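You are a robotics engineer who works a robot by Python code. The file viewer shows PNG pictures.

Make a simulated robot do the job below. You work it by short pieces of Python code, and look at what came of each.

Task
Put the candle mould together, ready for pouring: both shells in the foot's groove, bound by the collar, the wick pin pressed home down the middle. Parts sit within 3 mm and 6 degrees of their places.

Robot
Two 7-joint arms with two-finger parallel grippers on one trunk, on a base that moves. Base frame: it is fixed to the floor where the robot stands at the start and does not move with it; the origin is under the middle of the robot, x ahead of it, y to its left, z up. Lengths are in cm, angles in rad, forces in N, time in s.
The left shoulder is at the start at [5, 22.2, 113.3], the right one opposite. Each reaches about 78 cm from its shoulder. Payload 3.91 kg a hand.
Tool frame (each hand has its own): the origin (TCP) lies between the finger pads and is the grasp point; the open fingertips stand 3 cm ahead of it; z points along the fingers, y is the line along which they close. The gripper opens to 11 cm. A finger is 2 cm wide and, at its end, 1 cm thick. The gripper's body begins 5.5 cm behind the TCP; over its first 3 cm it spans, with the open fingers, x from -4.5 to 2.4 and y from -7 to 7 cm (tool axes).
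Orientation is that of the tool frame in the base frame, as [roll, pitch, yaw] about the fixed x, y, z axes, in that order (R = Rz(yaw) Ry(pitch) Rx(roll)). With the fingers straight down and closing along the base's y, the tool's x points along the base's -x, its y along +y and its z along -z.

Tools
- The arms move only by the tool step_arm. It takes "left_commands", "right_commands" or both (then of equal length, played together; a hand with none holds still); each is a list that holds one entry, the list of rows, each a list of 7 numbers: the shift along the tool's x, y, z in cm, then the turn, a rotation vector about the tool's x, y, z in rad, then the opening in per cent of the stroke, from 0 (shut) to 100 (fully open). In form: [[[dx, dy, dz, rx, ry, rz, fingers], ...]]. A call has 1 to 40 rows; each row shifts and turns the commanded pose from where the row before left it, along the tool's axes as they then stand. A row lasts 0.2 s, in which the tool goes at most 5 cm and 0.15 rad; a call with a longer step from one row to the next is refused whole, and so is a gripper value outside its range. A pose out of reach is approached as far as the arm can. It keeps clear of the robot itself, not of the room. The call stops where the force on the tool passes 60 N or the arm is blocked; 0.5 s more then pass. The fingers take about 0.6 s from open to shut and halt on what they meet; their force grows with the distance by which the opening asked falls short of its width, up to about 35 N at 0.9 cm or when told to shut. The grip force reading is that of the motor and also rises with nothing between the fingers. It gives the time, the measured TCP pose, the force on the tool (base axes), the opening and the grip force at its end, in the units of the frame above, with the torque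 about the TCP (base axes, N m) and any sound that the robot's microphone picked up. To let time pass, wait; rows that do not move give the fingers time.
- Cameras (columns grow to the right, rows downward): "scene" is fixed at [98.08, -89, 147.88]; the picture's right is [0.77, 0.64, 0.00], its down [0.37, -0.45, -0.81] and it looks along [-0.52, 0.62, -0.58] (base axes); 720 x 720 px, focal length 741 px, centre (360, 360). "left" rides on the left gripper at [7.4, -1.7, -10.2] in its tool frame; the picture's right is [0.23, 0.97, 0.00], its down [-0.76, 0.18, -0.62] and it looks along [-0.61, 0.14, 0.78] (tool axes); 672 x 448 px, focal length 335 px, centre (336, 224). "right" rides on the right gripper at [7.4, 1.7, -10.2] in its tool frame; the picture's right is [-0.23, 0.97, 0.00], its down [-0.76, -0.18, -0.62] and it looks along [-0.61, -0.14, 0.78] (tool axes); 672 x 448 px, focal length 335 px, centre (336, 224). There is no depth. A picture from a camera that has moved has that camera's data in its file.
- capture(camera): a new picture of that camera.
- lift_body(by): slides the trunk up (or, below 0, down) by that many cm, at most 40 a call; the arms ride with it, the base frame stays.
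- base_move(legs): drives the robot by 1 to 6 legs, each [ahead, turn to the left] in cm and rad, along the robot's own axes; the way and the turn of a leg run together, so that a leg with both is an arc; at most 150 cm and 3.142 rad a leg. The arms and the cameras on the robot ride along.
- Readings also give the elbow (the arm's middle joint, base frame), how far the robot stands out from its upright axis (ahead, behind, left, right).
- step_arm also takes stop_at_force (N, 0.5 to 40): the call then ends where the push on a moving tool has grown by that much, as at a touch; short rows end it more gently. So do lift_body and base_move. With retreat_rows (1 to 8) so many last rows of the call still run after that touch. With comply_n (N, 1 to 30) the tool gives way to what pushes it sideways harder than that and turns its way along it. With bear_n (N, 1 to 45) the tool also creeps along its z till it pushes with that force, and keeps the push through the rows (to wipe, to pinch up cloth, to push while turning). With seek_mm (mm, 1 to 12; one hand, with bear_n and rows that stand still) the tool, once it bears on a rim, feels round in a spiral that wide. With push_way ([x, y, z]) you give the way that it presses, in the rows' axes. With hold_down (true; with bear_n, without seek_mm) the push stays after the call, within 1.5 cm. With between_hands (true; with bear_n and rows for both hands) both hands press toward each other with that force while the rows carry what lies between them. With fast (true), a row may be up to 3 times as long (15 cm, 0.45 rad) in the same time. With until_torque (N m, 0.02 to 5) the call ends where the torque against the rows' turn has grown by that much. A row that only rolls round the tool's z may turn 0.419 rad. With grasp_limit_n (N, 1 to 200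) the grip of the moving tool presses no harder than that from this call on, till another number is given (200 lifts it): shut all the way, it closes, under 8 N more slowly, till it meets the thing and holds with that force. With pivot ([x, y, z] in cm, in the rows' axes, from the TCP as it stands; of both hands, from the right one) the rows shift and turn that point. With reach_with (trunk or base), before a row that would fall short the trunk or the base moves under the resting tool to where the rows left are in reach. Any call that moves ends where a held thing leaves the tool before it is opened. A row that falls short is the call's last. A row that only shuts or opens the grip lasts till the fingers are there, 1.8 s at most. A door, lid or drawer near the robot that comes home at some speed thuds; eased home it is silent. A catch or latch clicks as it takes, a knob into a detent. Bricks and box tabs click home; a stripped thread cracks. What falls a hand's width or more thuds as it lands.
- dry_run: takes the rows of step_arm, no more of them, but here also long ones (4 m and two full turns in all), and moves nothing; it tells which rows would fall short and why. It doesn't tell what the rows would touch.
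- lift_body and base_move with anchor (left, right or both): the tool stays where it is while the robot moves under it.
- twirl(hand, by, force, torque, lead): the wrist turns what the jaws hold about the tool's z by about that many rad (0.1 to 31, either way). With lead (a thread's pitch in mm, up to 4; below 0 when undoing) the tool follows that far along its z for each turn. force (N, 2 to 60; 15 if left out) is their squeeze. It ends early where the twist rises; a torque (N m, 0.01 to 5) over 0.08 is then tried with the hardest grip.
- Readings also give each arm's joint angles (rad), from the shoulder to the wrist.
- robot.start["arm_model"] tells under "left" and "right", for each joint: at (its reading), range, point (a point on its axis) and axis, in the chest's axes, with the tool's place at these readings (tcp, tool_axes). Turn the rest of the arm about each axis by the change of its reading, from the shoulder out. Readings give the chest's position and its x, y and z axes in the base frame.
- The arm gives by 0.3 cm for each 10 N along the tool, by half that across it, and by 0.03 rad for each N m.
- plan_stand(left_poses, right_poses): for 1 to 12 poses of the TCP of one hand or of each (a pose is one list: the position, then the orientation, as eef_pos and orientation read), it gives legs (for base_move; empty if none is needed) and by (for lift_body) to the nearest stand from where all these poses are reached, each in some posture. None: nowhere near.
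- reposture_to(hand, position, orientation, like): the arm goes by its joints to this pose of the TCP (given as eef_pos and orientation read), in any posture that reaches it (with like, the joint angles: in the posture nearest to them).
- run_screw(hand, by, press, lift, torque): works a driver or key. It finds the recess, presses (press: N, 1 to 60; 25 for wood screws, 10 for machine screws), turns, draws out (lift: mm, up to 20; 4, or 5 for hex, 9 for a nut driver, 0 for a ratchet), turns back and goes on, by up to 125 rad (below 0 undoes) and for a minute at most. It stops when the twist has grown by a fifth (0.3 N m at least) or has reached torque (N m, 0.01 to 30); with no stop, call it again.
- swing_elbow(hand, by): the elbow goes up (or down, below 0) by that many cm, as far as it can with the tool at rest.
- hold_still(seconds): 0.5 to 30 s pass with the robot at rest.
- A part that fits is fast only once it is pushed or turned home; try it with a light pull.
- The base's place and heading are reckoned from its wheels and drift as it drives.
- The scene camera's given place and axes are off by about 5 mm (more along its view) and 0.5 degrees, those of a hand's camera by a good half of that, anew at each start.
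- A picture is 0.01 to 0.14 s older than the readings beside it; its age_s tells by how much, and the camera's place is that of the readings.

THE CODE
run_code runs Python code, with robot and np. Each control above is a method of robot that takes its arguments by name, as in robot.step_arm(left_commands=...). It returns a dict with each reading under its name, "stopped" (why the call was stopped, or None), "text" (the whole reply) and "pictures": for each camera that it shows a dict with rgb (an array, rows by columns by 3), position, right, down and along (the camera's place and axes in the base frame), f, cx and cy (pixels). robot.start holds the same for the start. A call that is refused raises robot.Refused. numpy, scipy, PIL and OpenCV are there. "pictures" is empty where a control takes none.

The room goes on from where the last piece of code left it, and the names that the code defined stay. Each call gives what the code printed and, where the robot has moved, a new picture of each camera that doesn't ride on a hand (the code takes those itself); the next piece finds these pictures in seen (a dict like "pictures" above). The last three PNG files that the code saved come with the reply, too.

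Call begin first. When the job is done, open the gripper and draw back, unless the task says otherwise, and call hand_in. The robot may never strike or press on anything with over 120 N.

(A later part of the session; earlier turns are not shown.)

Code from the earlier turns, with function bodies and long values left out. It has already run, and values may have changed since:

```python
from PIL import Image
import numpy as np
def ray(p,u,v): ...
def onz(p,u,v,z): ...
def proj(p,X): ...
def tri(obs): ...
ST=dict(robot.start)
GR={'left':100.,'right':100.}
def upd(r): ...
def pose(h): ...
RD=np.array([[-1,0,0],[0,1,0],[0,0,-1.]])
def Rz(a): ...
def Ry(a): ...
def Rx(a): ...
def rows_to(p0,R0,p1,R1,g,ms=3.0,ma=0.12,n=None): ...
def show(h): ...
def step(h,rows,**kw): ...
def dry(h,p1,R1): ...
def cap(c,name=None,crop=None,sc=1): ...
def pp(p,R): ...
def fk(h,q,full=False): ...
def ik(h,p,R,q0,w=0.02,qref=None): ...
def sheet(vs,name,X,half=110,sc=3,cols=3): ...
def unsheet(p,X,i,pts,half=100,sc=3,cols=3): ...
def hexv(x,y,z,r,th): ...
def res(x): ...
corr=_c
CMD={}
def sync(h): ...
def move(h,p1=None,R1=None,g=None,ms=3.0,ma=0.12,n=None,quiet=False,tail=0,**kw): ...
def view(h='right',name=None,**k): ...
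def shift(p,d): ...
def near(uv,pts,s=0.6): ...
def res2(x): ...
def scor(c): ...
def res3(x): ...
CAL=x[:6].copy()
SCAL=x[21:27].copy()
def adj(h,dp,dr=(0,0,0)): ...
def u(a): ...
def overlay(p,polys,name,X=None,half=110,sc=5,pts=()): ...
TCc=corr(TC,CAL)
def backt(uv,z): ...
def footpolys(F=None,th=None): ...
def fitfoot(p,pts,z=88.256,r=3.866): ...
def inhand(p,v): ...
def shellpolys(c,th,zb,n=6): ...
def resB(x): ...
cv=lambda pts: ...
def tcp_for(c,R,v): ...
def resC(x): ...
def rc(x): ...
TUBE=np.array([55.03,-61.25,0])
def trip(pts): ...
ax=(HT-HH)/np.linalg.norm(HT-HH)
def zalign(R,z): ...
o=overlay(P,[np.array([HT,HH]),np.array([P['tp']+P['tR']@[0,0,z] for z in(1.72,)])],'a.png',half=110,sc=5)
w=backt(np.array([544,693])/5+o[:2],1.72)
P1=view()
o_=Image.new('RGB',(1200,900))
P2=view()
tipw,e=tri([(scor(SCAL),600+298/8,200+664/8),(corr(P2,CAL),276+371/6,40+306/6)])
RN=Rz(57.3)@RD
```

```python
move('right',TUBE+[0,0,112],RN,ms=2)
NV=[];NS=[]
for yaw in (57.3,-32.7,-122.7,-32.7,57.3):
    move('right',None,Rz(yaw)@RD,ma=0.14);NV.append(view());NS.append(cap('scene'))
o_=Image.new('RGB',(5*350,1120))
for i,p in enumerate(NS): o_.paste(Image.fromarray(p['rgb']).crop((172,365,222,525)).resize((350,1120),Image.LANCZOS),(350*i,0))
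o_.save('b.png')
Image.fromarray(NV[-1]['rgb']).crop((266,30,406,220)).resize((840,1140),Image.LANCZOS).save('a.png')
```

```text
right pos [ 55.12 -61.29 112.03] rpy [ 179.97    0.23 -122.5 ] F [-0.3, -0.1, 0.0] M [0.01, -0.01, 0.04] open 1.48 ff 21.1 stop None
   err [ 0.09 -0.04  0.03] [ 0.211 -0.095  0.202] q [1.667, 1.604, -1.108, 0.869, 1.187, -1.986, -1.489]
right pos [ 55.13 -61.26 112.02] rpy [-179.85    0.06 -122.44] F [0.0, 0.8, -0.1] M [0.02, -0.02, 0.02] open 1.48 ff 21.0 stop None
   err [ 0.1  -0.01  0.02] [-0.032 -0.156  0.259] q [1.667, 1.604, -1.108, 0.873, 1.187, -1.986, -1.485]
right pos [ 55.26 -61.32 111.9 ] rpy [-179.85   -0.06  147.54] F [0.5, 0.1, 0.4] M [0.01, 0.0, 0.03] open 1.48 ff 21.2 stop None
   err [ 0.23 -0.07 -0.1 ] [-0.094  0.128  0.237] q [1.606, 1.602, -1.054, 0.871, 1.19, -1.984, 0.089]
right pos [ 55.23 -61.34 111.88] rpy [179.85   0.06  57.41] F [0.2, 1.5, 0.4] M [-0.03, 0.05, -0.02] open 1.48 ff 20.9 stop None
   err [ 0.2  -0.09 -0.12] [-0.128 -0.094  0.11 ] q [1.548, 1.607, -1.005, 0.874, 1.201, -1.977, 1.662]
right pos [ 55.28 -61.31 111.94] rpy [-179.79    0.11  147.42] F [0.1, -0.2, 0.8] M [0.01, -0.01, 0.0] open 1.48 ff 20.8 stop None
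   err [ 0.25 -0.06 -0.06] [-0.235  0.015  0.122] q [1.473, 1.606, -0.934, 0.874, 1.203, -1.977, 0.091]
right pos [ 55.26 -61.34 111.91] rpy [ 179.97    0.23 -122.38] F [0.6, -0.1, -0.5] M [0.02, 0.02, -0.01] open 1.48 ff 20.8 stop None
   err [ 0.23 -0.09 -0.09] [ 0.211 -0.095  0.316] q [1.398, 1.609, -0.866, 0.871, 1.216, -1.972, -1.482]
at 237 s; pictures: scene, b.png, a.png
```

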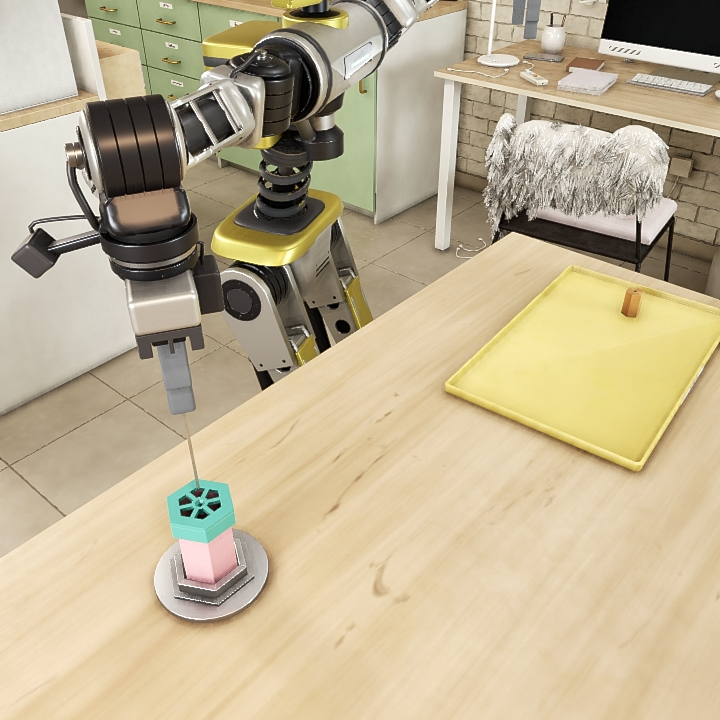

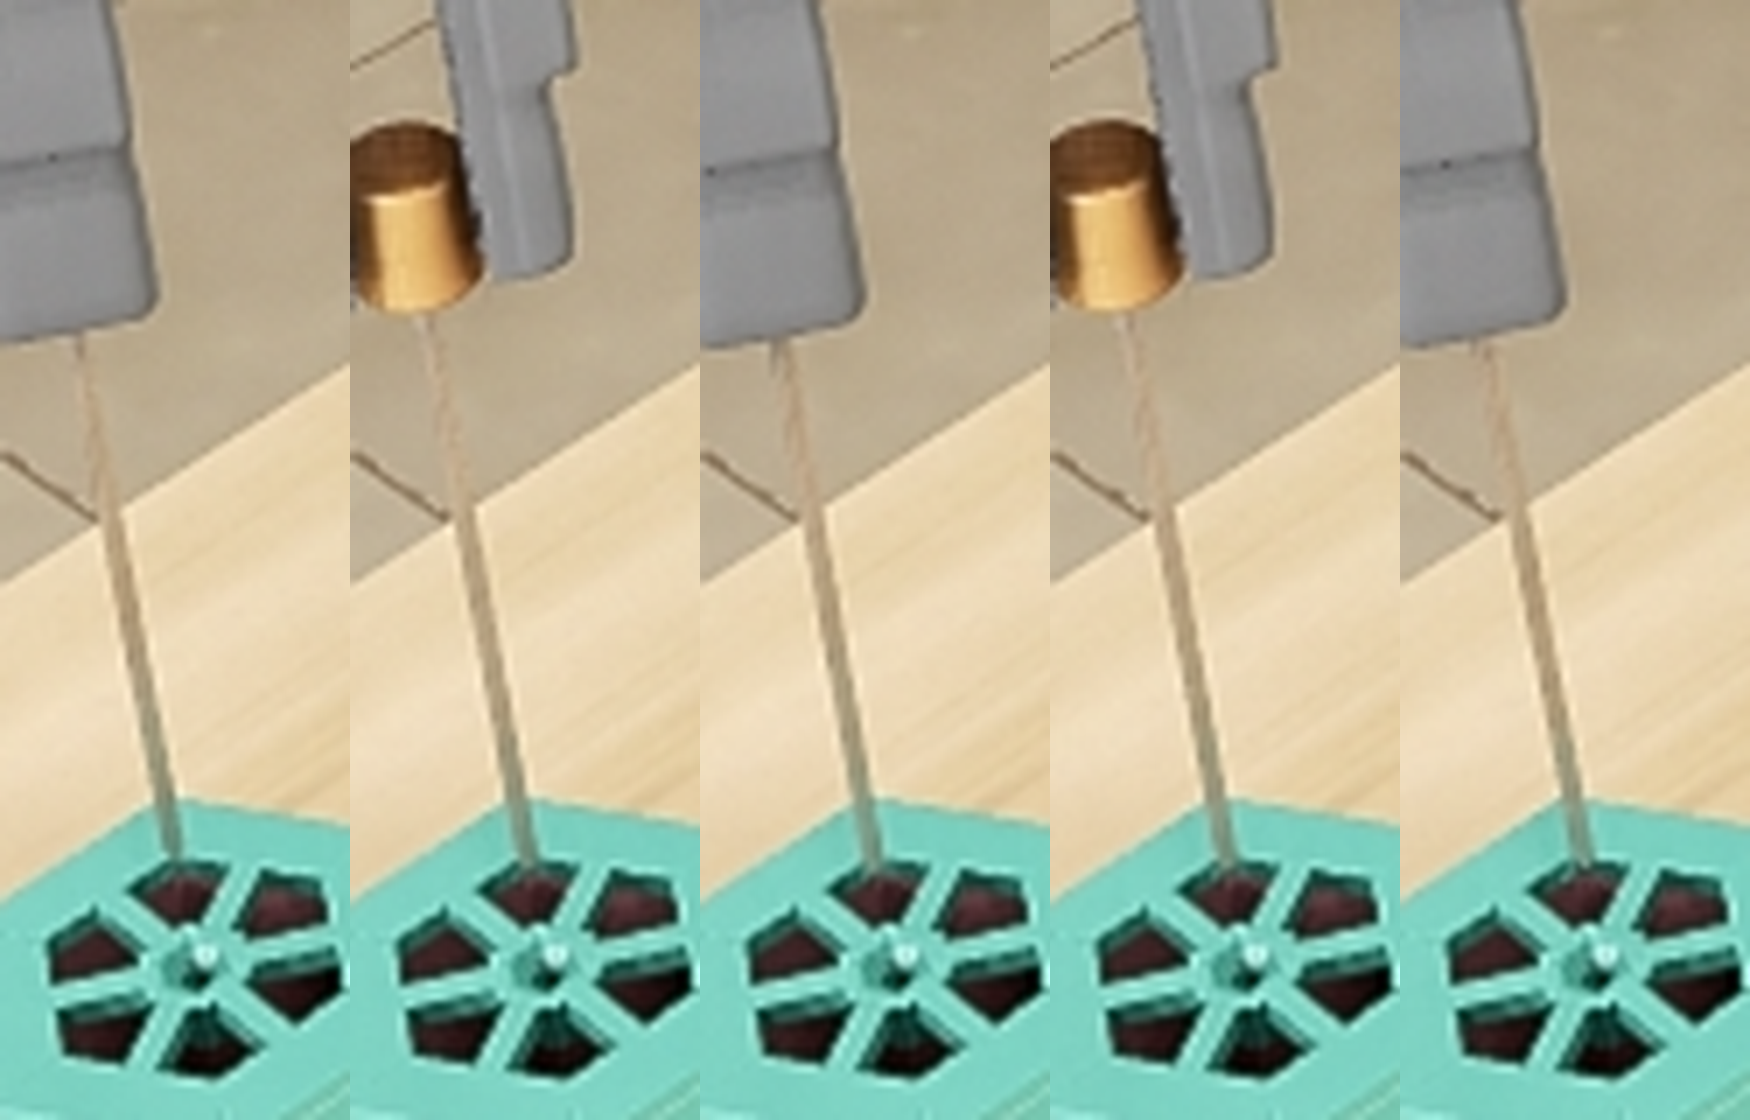

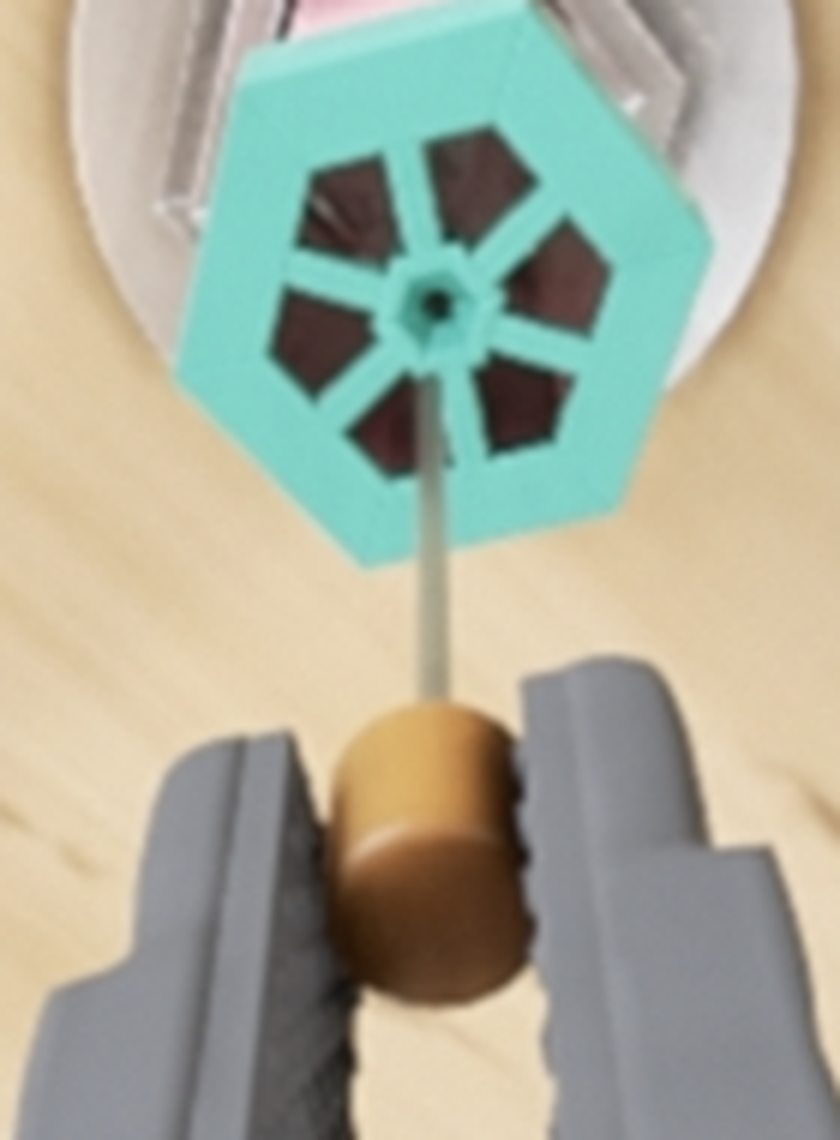

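```python
adj('right',(0.22,-0.08,-0.09),(-0.04,-0.04,0.2))
move('right',TUBE+[0,0,110.2],RN,ms=0.4,stop_at_force=3)
P=view();Sx=cap('scene','b.png',crop=(165,440,235,530),sc=12)
Image.fromarray(P['rgb']).crop((296,40,376,130)).resize((960,1080),Image.LANCZOS).save('a.png')
s=scor(SCAL);print((proj(s,[TUBE+[0,0,z] for z in (96.45,98,102)])-[165,440])*12)
print((proj(TCc,[[0,0,z] for z in (8,13.45,13.8)])-[296,40])*12)
```

```text
right pos [ 54.83 -61.21 110.27] rpy [-179.91    0.06 -122.67] F [0.8, -0.2, -0.1] M [0.03, -0.01, 0.03] open 1.48 ff 20.8 stop None
   err [-0.2   0.04  0.07] [-0.001 -0.108  0.03 ] q [1.349, 1.667, -0.956, 0.929, 1.346, -1.895, -1.436]
[[421.955 754.184]
 [396.046 613.718]
 [325.982 233.87 ]]
[[ 506.413 1004.644]
 [ 501.111  635.109]
 [ 500.838  616.052]]
at 239 s; pictures: scene, b.png, a.png
```

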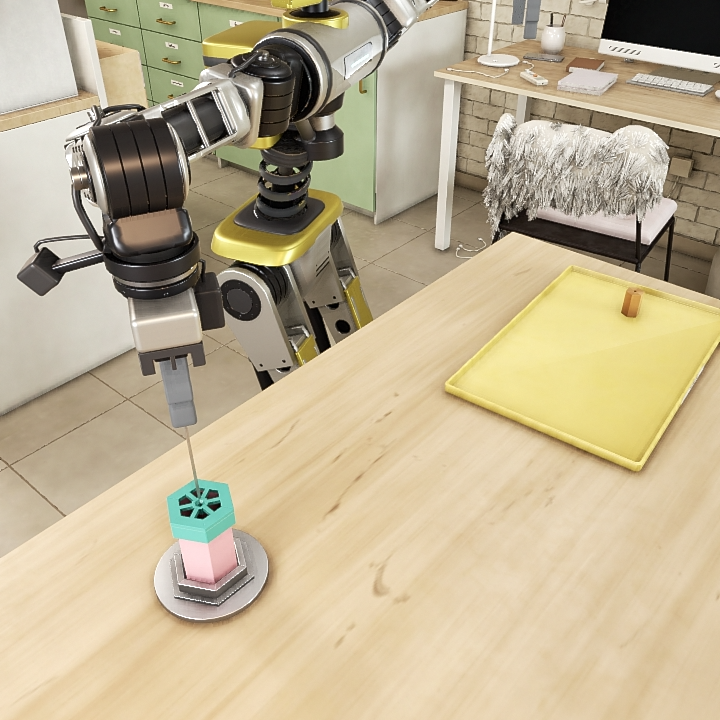

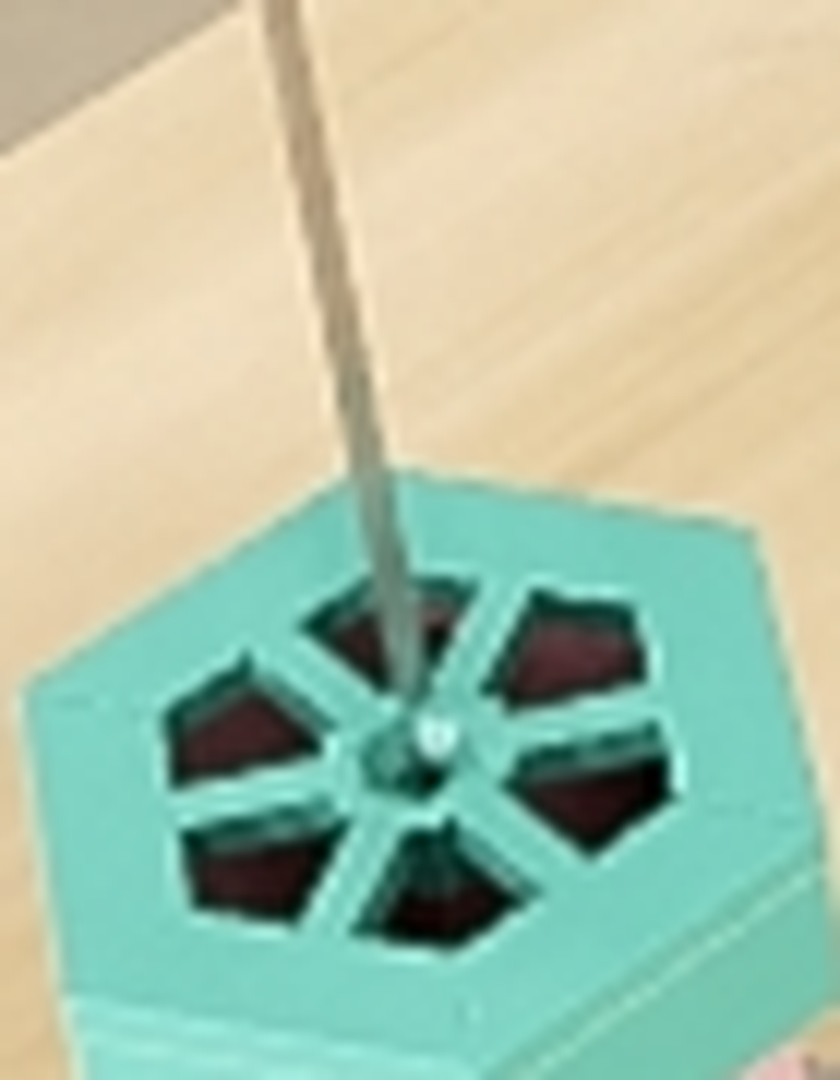

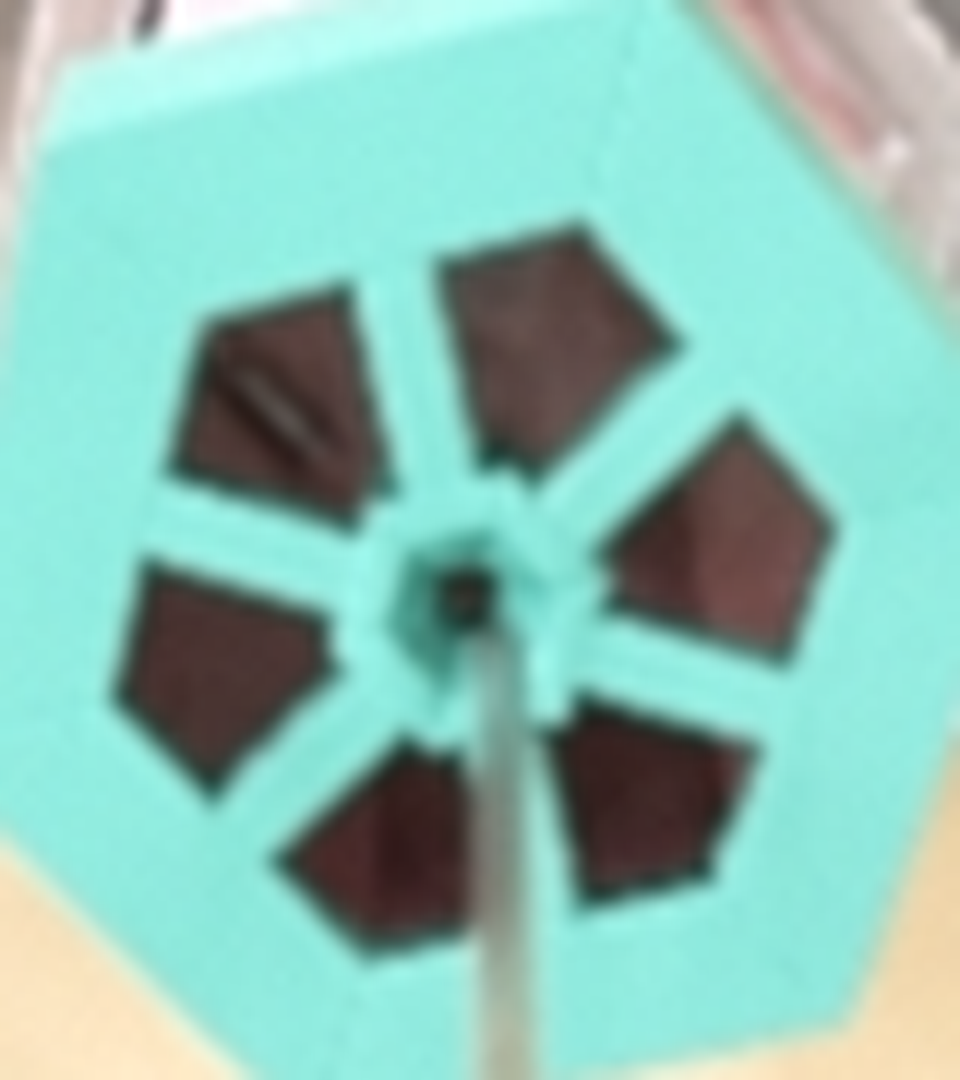

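```python
move('right',CMD['right'][0]+RN@[0.03,-0.17,0],ms=0.1,quiet=True)
P=view()
Image.fromarray(P['rgb']).crop((296,40,376,130)).resize((640,720),Image.LANCZOS).save('a.png')
move('right',CMD['right'][0]+[0,0,-2.3],ms=0.15,stop_at_force=3)
P=view();Sx=cap('scene','b.png',crop=(165,440,235,530),sc=9)
Image.fromarray(P['rgb']).crop((296,50,376,140)).resize((640,720),Image.LANCZOS).save('c.png')
```

```text
right pos [ 55.   -61.26 108.12] rpy [-179.91    0.11 -122.67] F [0.7, -0.3, -0.8] M [0.01, 0.03, 0.03] open 1.48 ff 21.5 stop None
   err [-0.157  0.107  0.22 ] [ 0.047 -0.139  0.03 ] q [1.311, 1.689, -1.042, 0.941, 1.435, -1.806, -1.426]
at 244 s; pictures: scene, a.png, b.png, c.png
```

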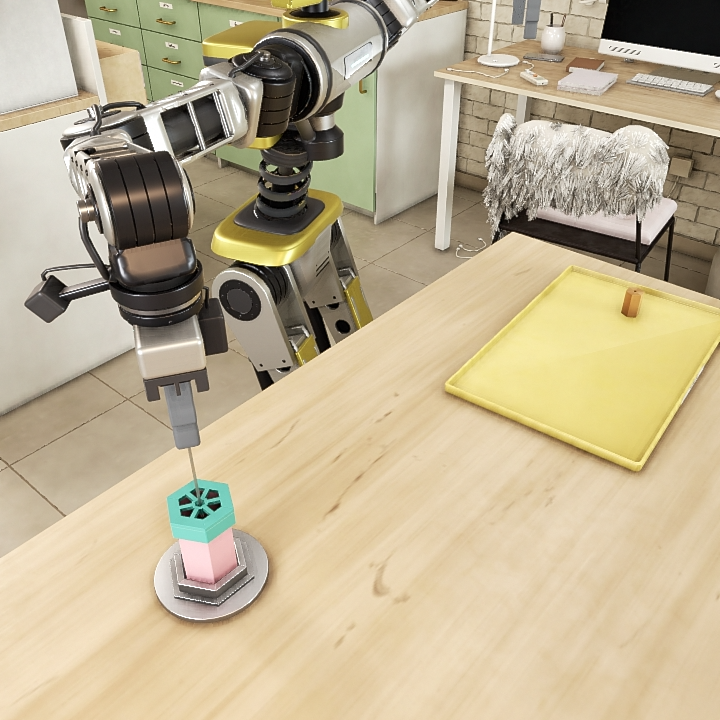

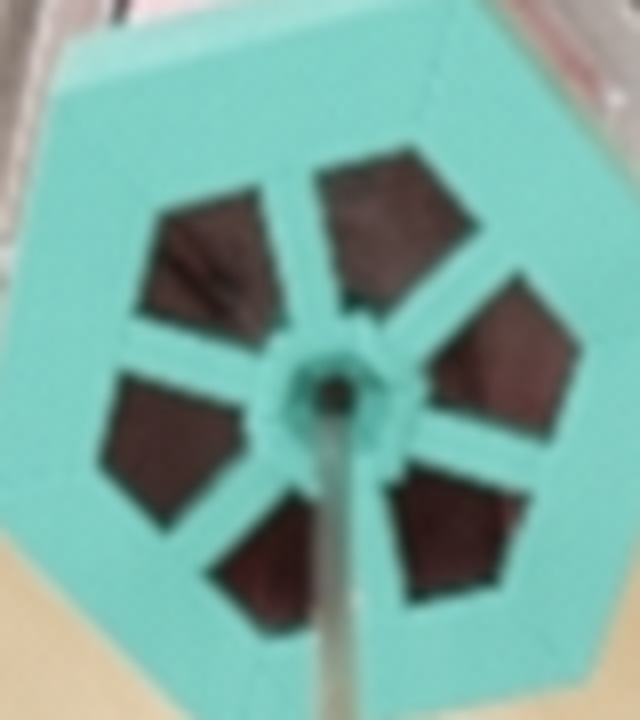

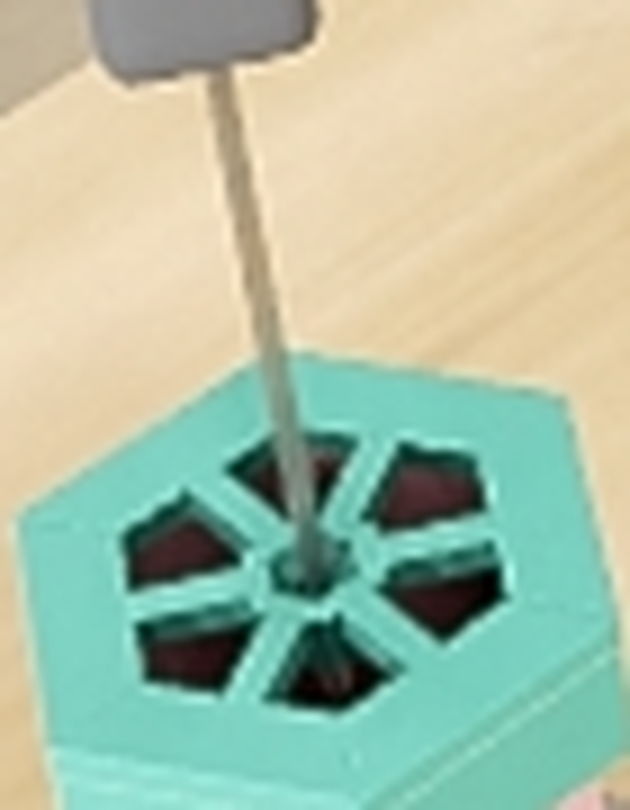

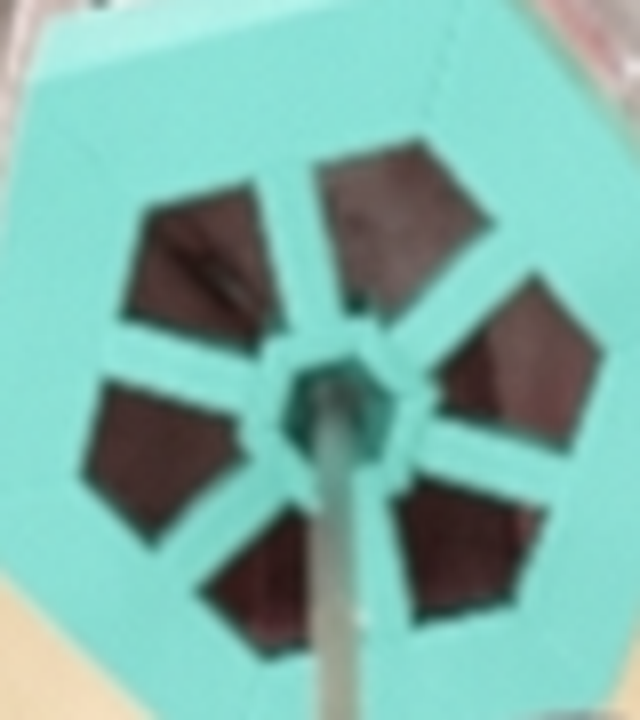

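```python
adj('right',(0,0,0.12))
r=move('right',np.r_[CMD['right'][0][:2],101.6]+RN@[0,0.02,0],ms=0.3,stop_at_force=3)
P=view();Image.fromarray(P['rgb']).crop((266,70,406,230)).resize((700,800),Image.LANCZOS).save('a.png')
if not r['stopped']:
    r=move('right',np.r_[CMD['right'][0][:2],99.4],ms=0.1,stop_at_force=4);print(r['text'])
P=view();Sx=cap('scene','b.png',crop=(160,440,245,550),sc=9)
Image.fromarray(P['rgb']).crop((266,70,406,230)).resize((700,800),Image.LANCZOS).save('c.png')
```

```text
right pos [ 55.15 -61.24 101.59] rpy [ 179.97    0.06 -122.67] F [-0.1, -0.2, 0.1] M [0.04, 0.0, 0.01] open 1.48 ff 21.0 stop None
   err [ 0.01   0.116 -0.01 ] [ 0.067 -0.002  0.03 ] q [1.232, 1.73, -1.274, 0.988, 1.637, -1.566, -1.403]
RESYNC [-0.05   0.126  1.28 ]
right pos [ 55.09 -61.23 100.68] rpy [-179.91    0.11 -122.67] F [0.5, 0.0, -1.3] M [-0.03, -0.03, -0.01] open 1.48 ff 20.8 stop stopped in row 12 (right hand): the force on the tool changed by as much as was asked; the commanded pose now lies on the row's line, as far along as the tool got
   err [-0.05   0.126  1.28 ] [ 0.047 -0.139  0.03 ] q [1.22, 1.733, -1.304, 0.993, 1.663, -1.532, -1.403]
clock: 252.2
left_eef_pos: [29.97, 37.97, 122.1]
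left_orientation: [-3.138, 0.003, -2.444]
left_force: [-0.5, 0.1, 0.1]
left_moment: [-0.02, 0.02, 0.01]
left_opening: 10.98
left_finger_force: 0.1
left_joint angles: [2.314, 1.187, -1.623, 2.005, -1.018, 2.007, -1.84]
left_elbow: [7.81, 51.07, 127.94]
right_eef_pos: [55.09, -61.23, 100.68]
right_orientation: [-3.14, 0.002, -2.141]
right_force: [0.5, 0.0, -1.3]
right_moment: [-0.03, -0.03, -0.01]
right_opening: 1.48
right_finger_force: 20.8
right_joint angles: [1.22, 1.733, -1.304, 0.993, 1.663, -1.532, -1.403]
right_elbow: [29.12, -48.47, 120.81]
right joints allow a turn about the tool's z of: [4.363, -1.571]
trunk travel left (down, up): [-43.4, 4.9]
robot x, y, heading: [9.9, -0.07, 0.326]
stands out: [36.0, 29.3, 55.4, 78.5]
chest position: [9.93, -0.11, 119.07]
chest axes: [[0.9454, 0.3259, 0.0], [-0.3259, 0.9454, 0.0001], [0.0001, -0.0001, 1.0]]
stopped in row 12 (right hand): the force on the tool changed by as much as was asked; the commanded pose now lies on the row's line, as far along as the tool got
at 253 s; pictures: scene, a.png, b.png, c.png
```

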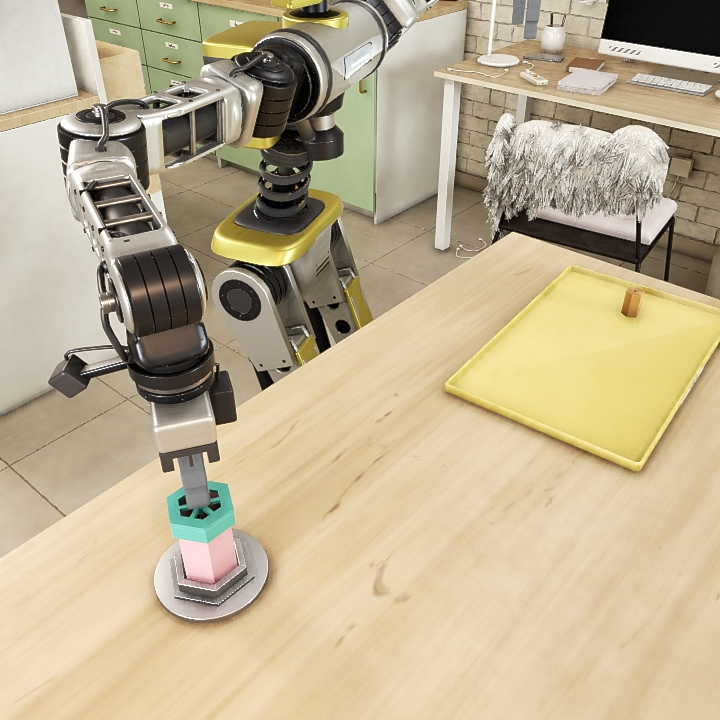

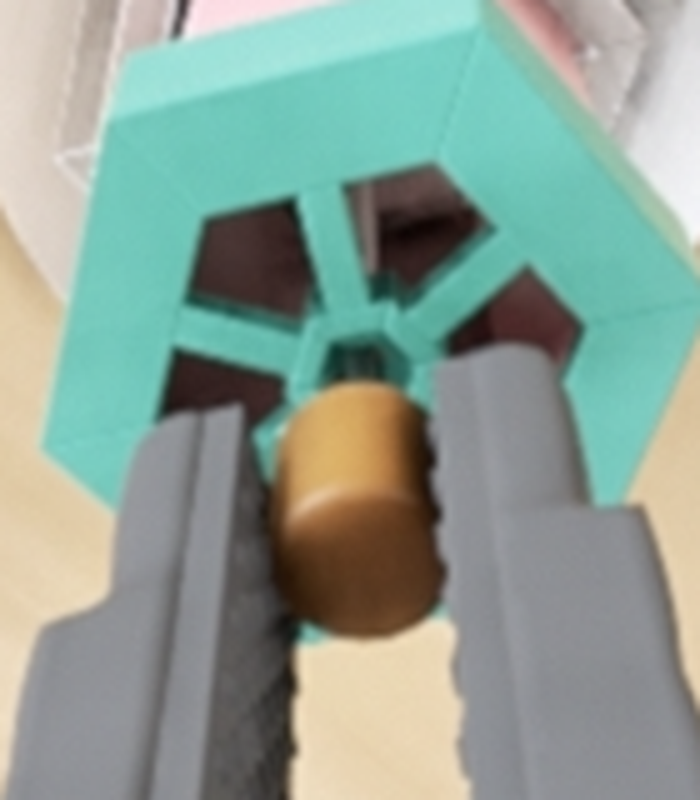

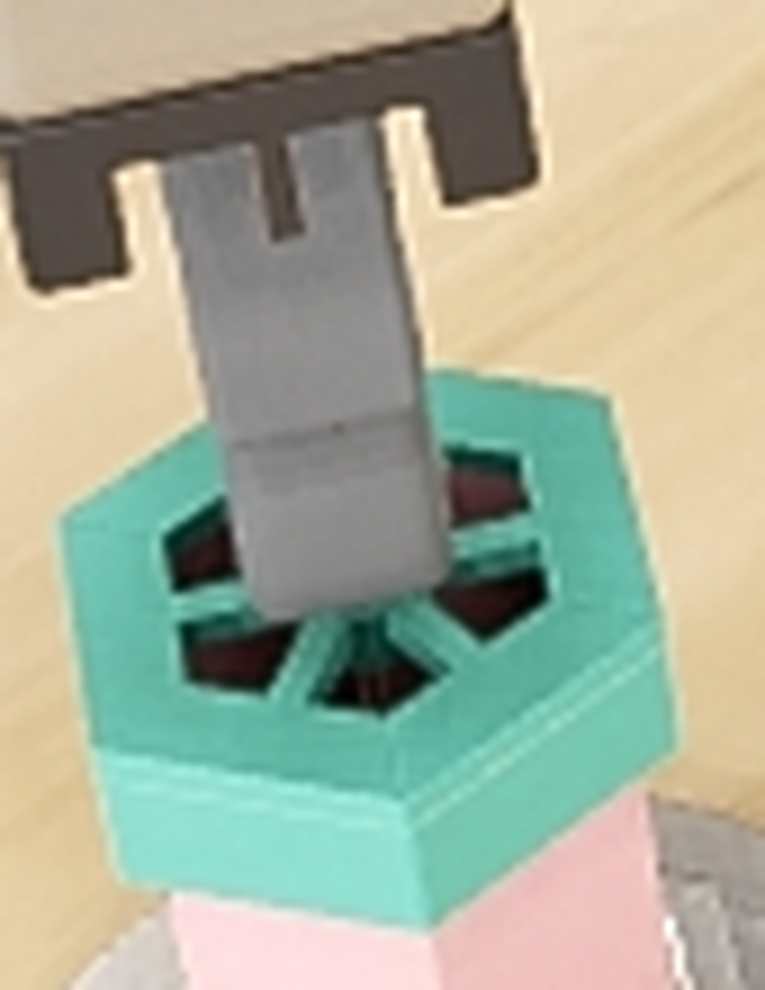

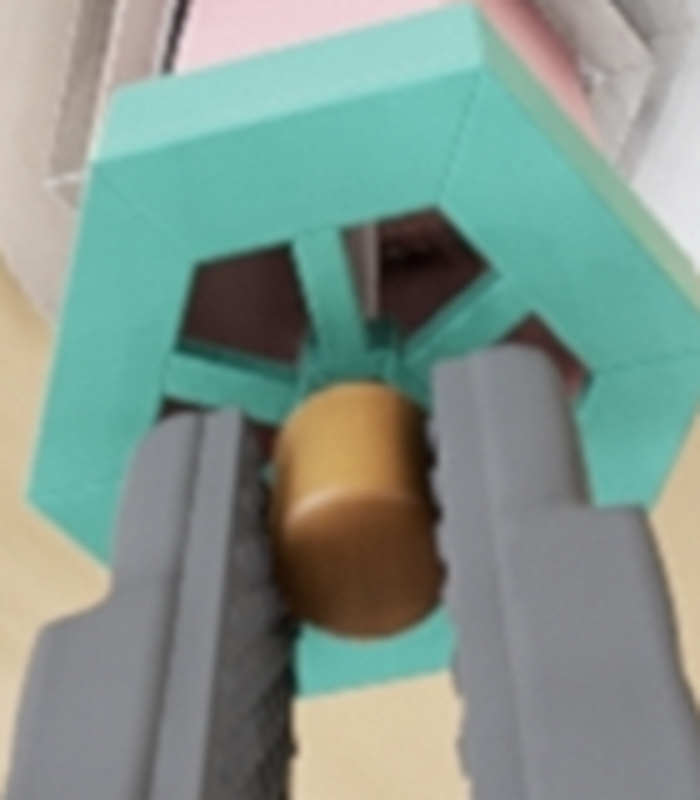

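```python
for f in (5,9,13):
    r=step('right',[[0,0,0,0,0,0,0]]*8,bear_n=f);print(f,end=' ');show('right');print('   ',[t for t in r['text'].split('\n') if not t.startswith(('left','right_','chest','robot x','stands','trunk','right joints'))])
P=view();Sx=cap('scene','b.png',crop=(160,440,245,550),sc=9)
Image.fromarray(P['rgb']).crop((266,70,406,230)).resize((700,800),Image.LANCZOS).save('c.png')
```

```text
5 right pos [ 55.07 -61.23 100.63] rpy [-179.74    0.23 -122.67] F [-0.4, 0.1, 5.5] M [0.01, -0.02, 0.0] open 1.48 ff 20.4 stop None
    ['clock: 254.4']
9 right pos [ 54.98 -61.3  100.36] rpy [-179.91    0.06 -122.73] F [-0.2, 0.6, 4.7] M [0.03, -0.06, -0.01] open 1.48 ff 20.6 stop None
    ['clock: 256.3']
13 right pos [ 54.93 -61.28 100.16] rpy [-179.85   -0.06 -122.84] F [-0.4, 0.1, 11.1] M [-0.02, 0.05, -0.04] open 1.48 ff 21.3 stop None
    ['clock: 258.0', 'heard: snap']
at 259 s; pictures: scene, b.png, c.png
```

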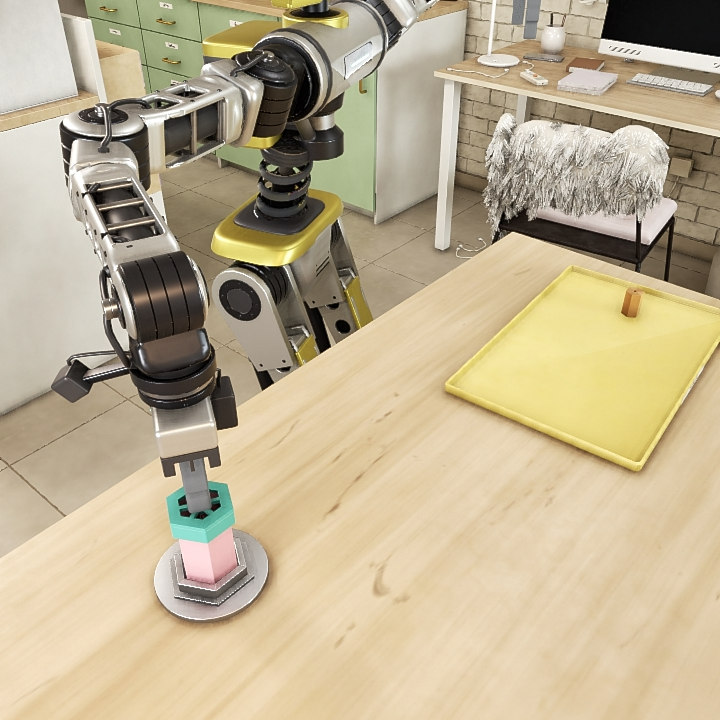

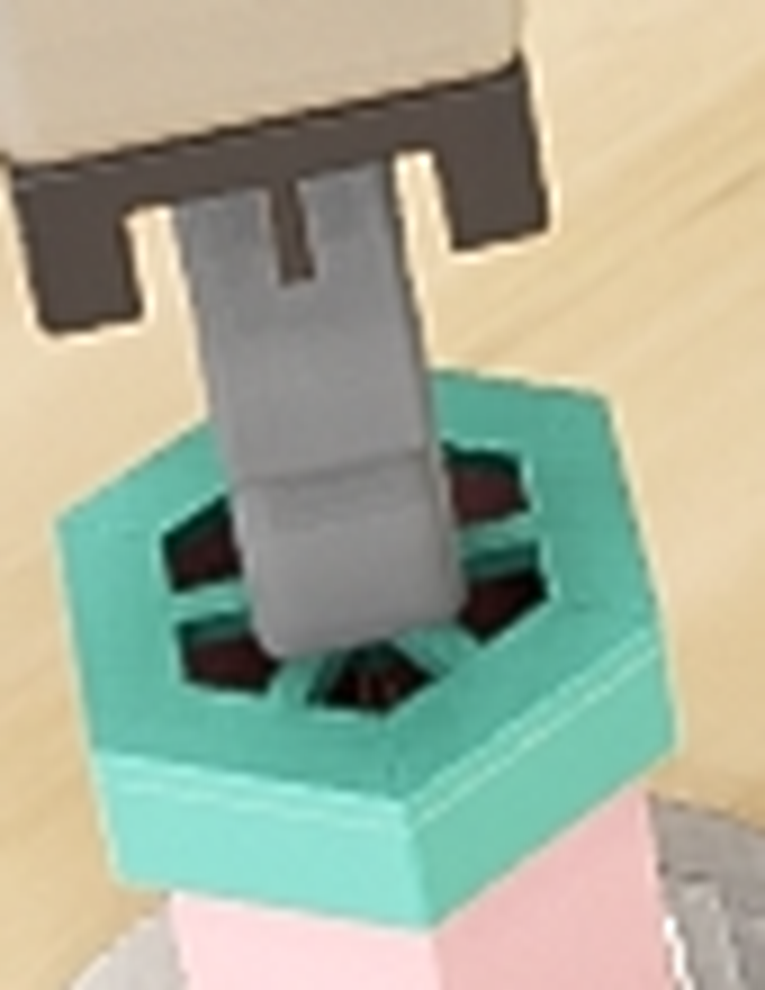

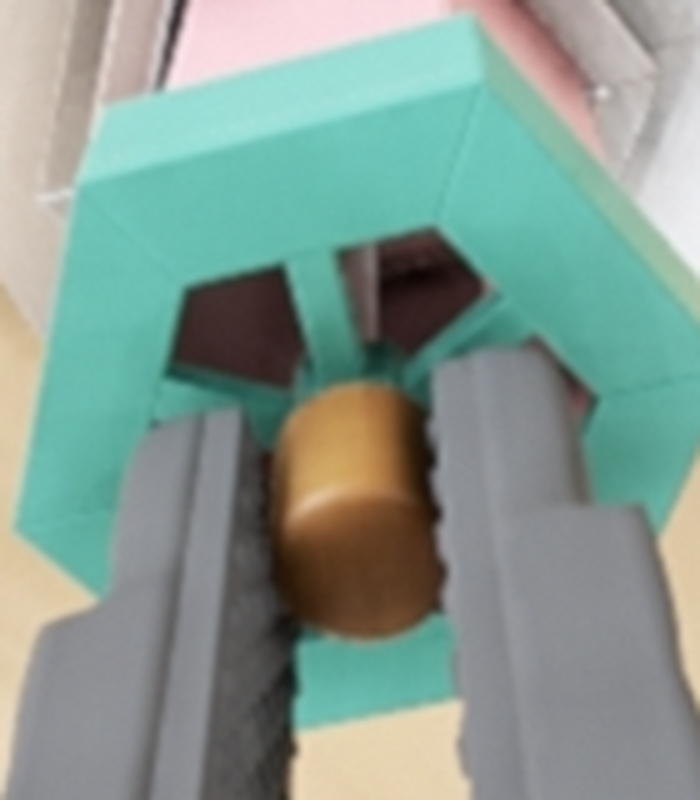

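```python
r=step('right',[[0,0,0,0,0,0,0]]*10,bear_n=15);show('right');print([t for t in r['text'].split('\n') if 'heard' in t])
for i in range(7):
    fz=ST['right_force'][2]
    if fz<-1.3: break
    dz=float(np.clip((fz+1.8)*0.025,0.04,0.2))
    r=step('right',[[0,0,-dz,0,0,0,0]]+[[0,0,0,0,0,0,0]]*4);print(round(dz,2),end=' ');show('right');print([t for t in r['text'].split('\n') if 'heard' in t])
    if ST['right_eef_pos'][2]>100.35: break
```

```text
right pos [ 54.91 -61.29 100.15] rpy [-179.79    0.06 -122.84] F [0.0, 1.4, 15.5] M [0.06, 0.04, 0.01] open 1.48 ff 21.3 stop None
[]
0.2 right pos [ 54.93 -61.26 100.16] rpy [-179.79    0.06 -122.84] F [-0.6, 1.3, 9.5] M [-0.04, 0.03, 0.0] open 1.48 ff 20.7 stop None
[]
0.2 right pos [ 54.95 -61.27 100.16] rpy [-179.85    0.06 -122.84] F [0.1, -0.5, 5.0] M [-0.04, -0.03, 0.0] open 1.48 ff 20.9 stop None
[]
0.17 right pos [ 55.03 -61.35 100.22] rpy [ 179.85    0.06 -122.84] F [-0.3, 0.3, 3.8] M [0.09, 0.05, -0.02] open 1.48 ff 21.1 stop None
[]
0.14 right pos [ 54.99 -61.33 100.21] rpy [ 179.97    0.11 -122.84] F [1.0, 0.7, -0.6] M [0.12, -0.06, 0.0] open 1.48 ff 20.5 stop None
[]
0.04 right pos [ 55.01 -61.31 100.21] rpy [ 179.97    0.06 -122.84] F [0.7, 0.0, 0.2] M [0.08, -0.01, -0.03] open 1.48 ff 20.7 stop None
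[]
0.05 right pos [ 55.02 -61.31 100.22] rpy [ 179.85   -0.06 -122.73] F [0.6, 0.3, -3.1] M [0.06, 0.0, -0.02] open 1.48 ff 20.7 stop None
[]
at 268 s; pictures: scene
```

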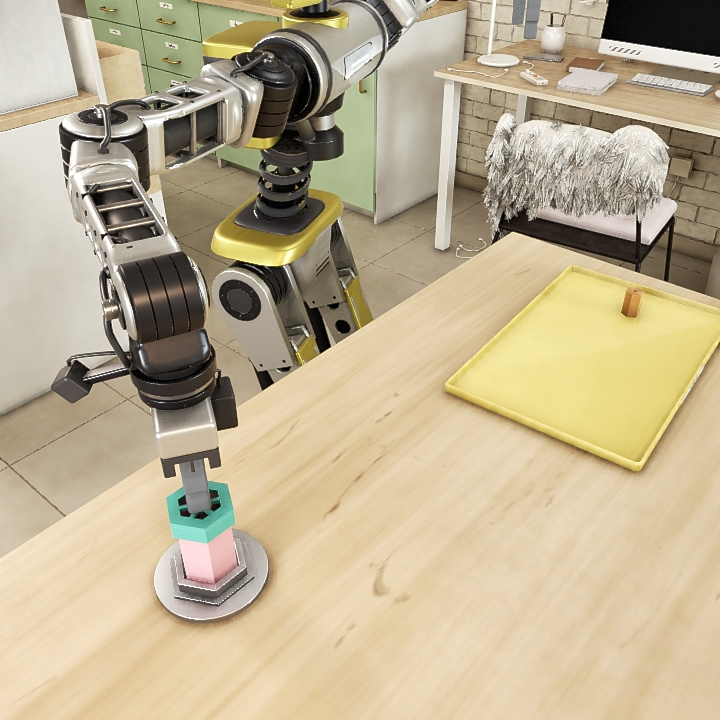

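```python
r=step('right',[[0,0,0,0,0,0,0]]*10,bear_n=10);show('right');print([t for t in r['text'].split('\n') if 'heard' in t])
step('right',[[0,0,-0.15,0,0,0,0],[0,0,-0.12,0,0,0,0],[0,0,0,0,0,0,0]]);show('right')
r=step('right',[[0,0,0,0,0,0,g] for g in (10,14,18,24,32,45,60,60)]);GR['right']=60;show('right');print([t for t in r['text'].split('\n') if 'heard' in t])
sync('right')
move('right',CMD['right'][0]+[0,0,4],ms=1)
move('right',TUBE+[0,0,104],Rz(27.6)@RD,g=100,tail=3)
EV=[view()]
move('right',None,Rz(-62.4)@RD,ma=0.14);EV.append(view())
sheet(EV,'a.png',TUBE+[0,0,94],half=100,sc=4,cols=2)
Sx=cap('scene','b.png',crop=(145,460,280,630),sc=7)
```

```text
right pos [ 54.98 -61.31 100.2 ] rpy [-179.91   -0.06 -122.84] F [-0.3, 0.3, 9.3] M [0.04, 0.03, 0.01] open 1.48 ff 21.3 stop None
[]
right pos [ 55.   -61.3  100.21] rpy [ 179.97   -0.11 -122.84] F [-1.3, 0.6, 3.2] M [0.0, 0.0, 0.0] open 1.48 ff 20.6 stop None
right pos [ 55.07 -61.41 100.05] rpy [ 179.97    0.   -122.84] F [0.5, 0.0, 0.3] M [0.01, -0.01, 0.02] open 6.59 ff 0.0 stop None
[]
right pos [ 55.05 -61.36 104.06] rpy [ 179.97    0.   -122.84] F [-0.2, -0.5, -0.1] M [0.01, 0.02, -0.03] open 6.59 ff 0.0 stop None
   err [-0.02  0.05  0.01] [0. 0. 0.] q [1.229, 1.726, -1.178, 0.979, 1.583, -1.644, -1.403]
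right pos [ 54.98 -61.17 103.88] rpy [-179.85   -0.23 -152.46] F [-0.2, -0.3, -0.6] M [-0.01, -0.04, 0.01] open 11.01 ff 0.0 stop None
   err [-0.05  0.08 -0.12] [-0.238  0.134 -0.064] q [1.211, 1.73, -1.171, 0.99, 1.592, -1.639, -0.878]
right pos [ 55.05 -61.26 103.97] rpy [-179.62   -0.17  117.63] F [-0.6, -0.6, -0.3] M [-0.01, 0.01, -0.01] open 11.01 ff 0.0 stop None
   err [ 0.02 -0.01 -0.03] [-0.023  0.414  0.029] q [1.159, 1.73, -1.133, 0.986, 1.604, -1.637, 0.693]
at 280 s; pictures: scene, a.png, b.png
```

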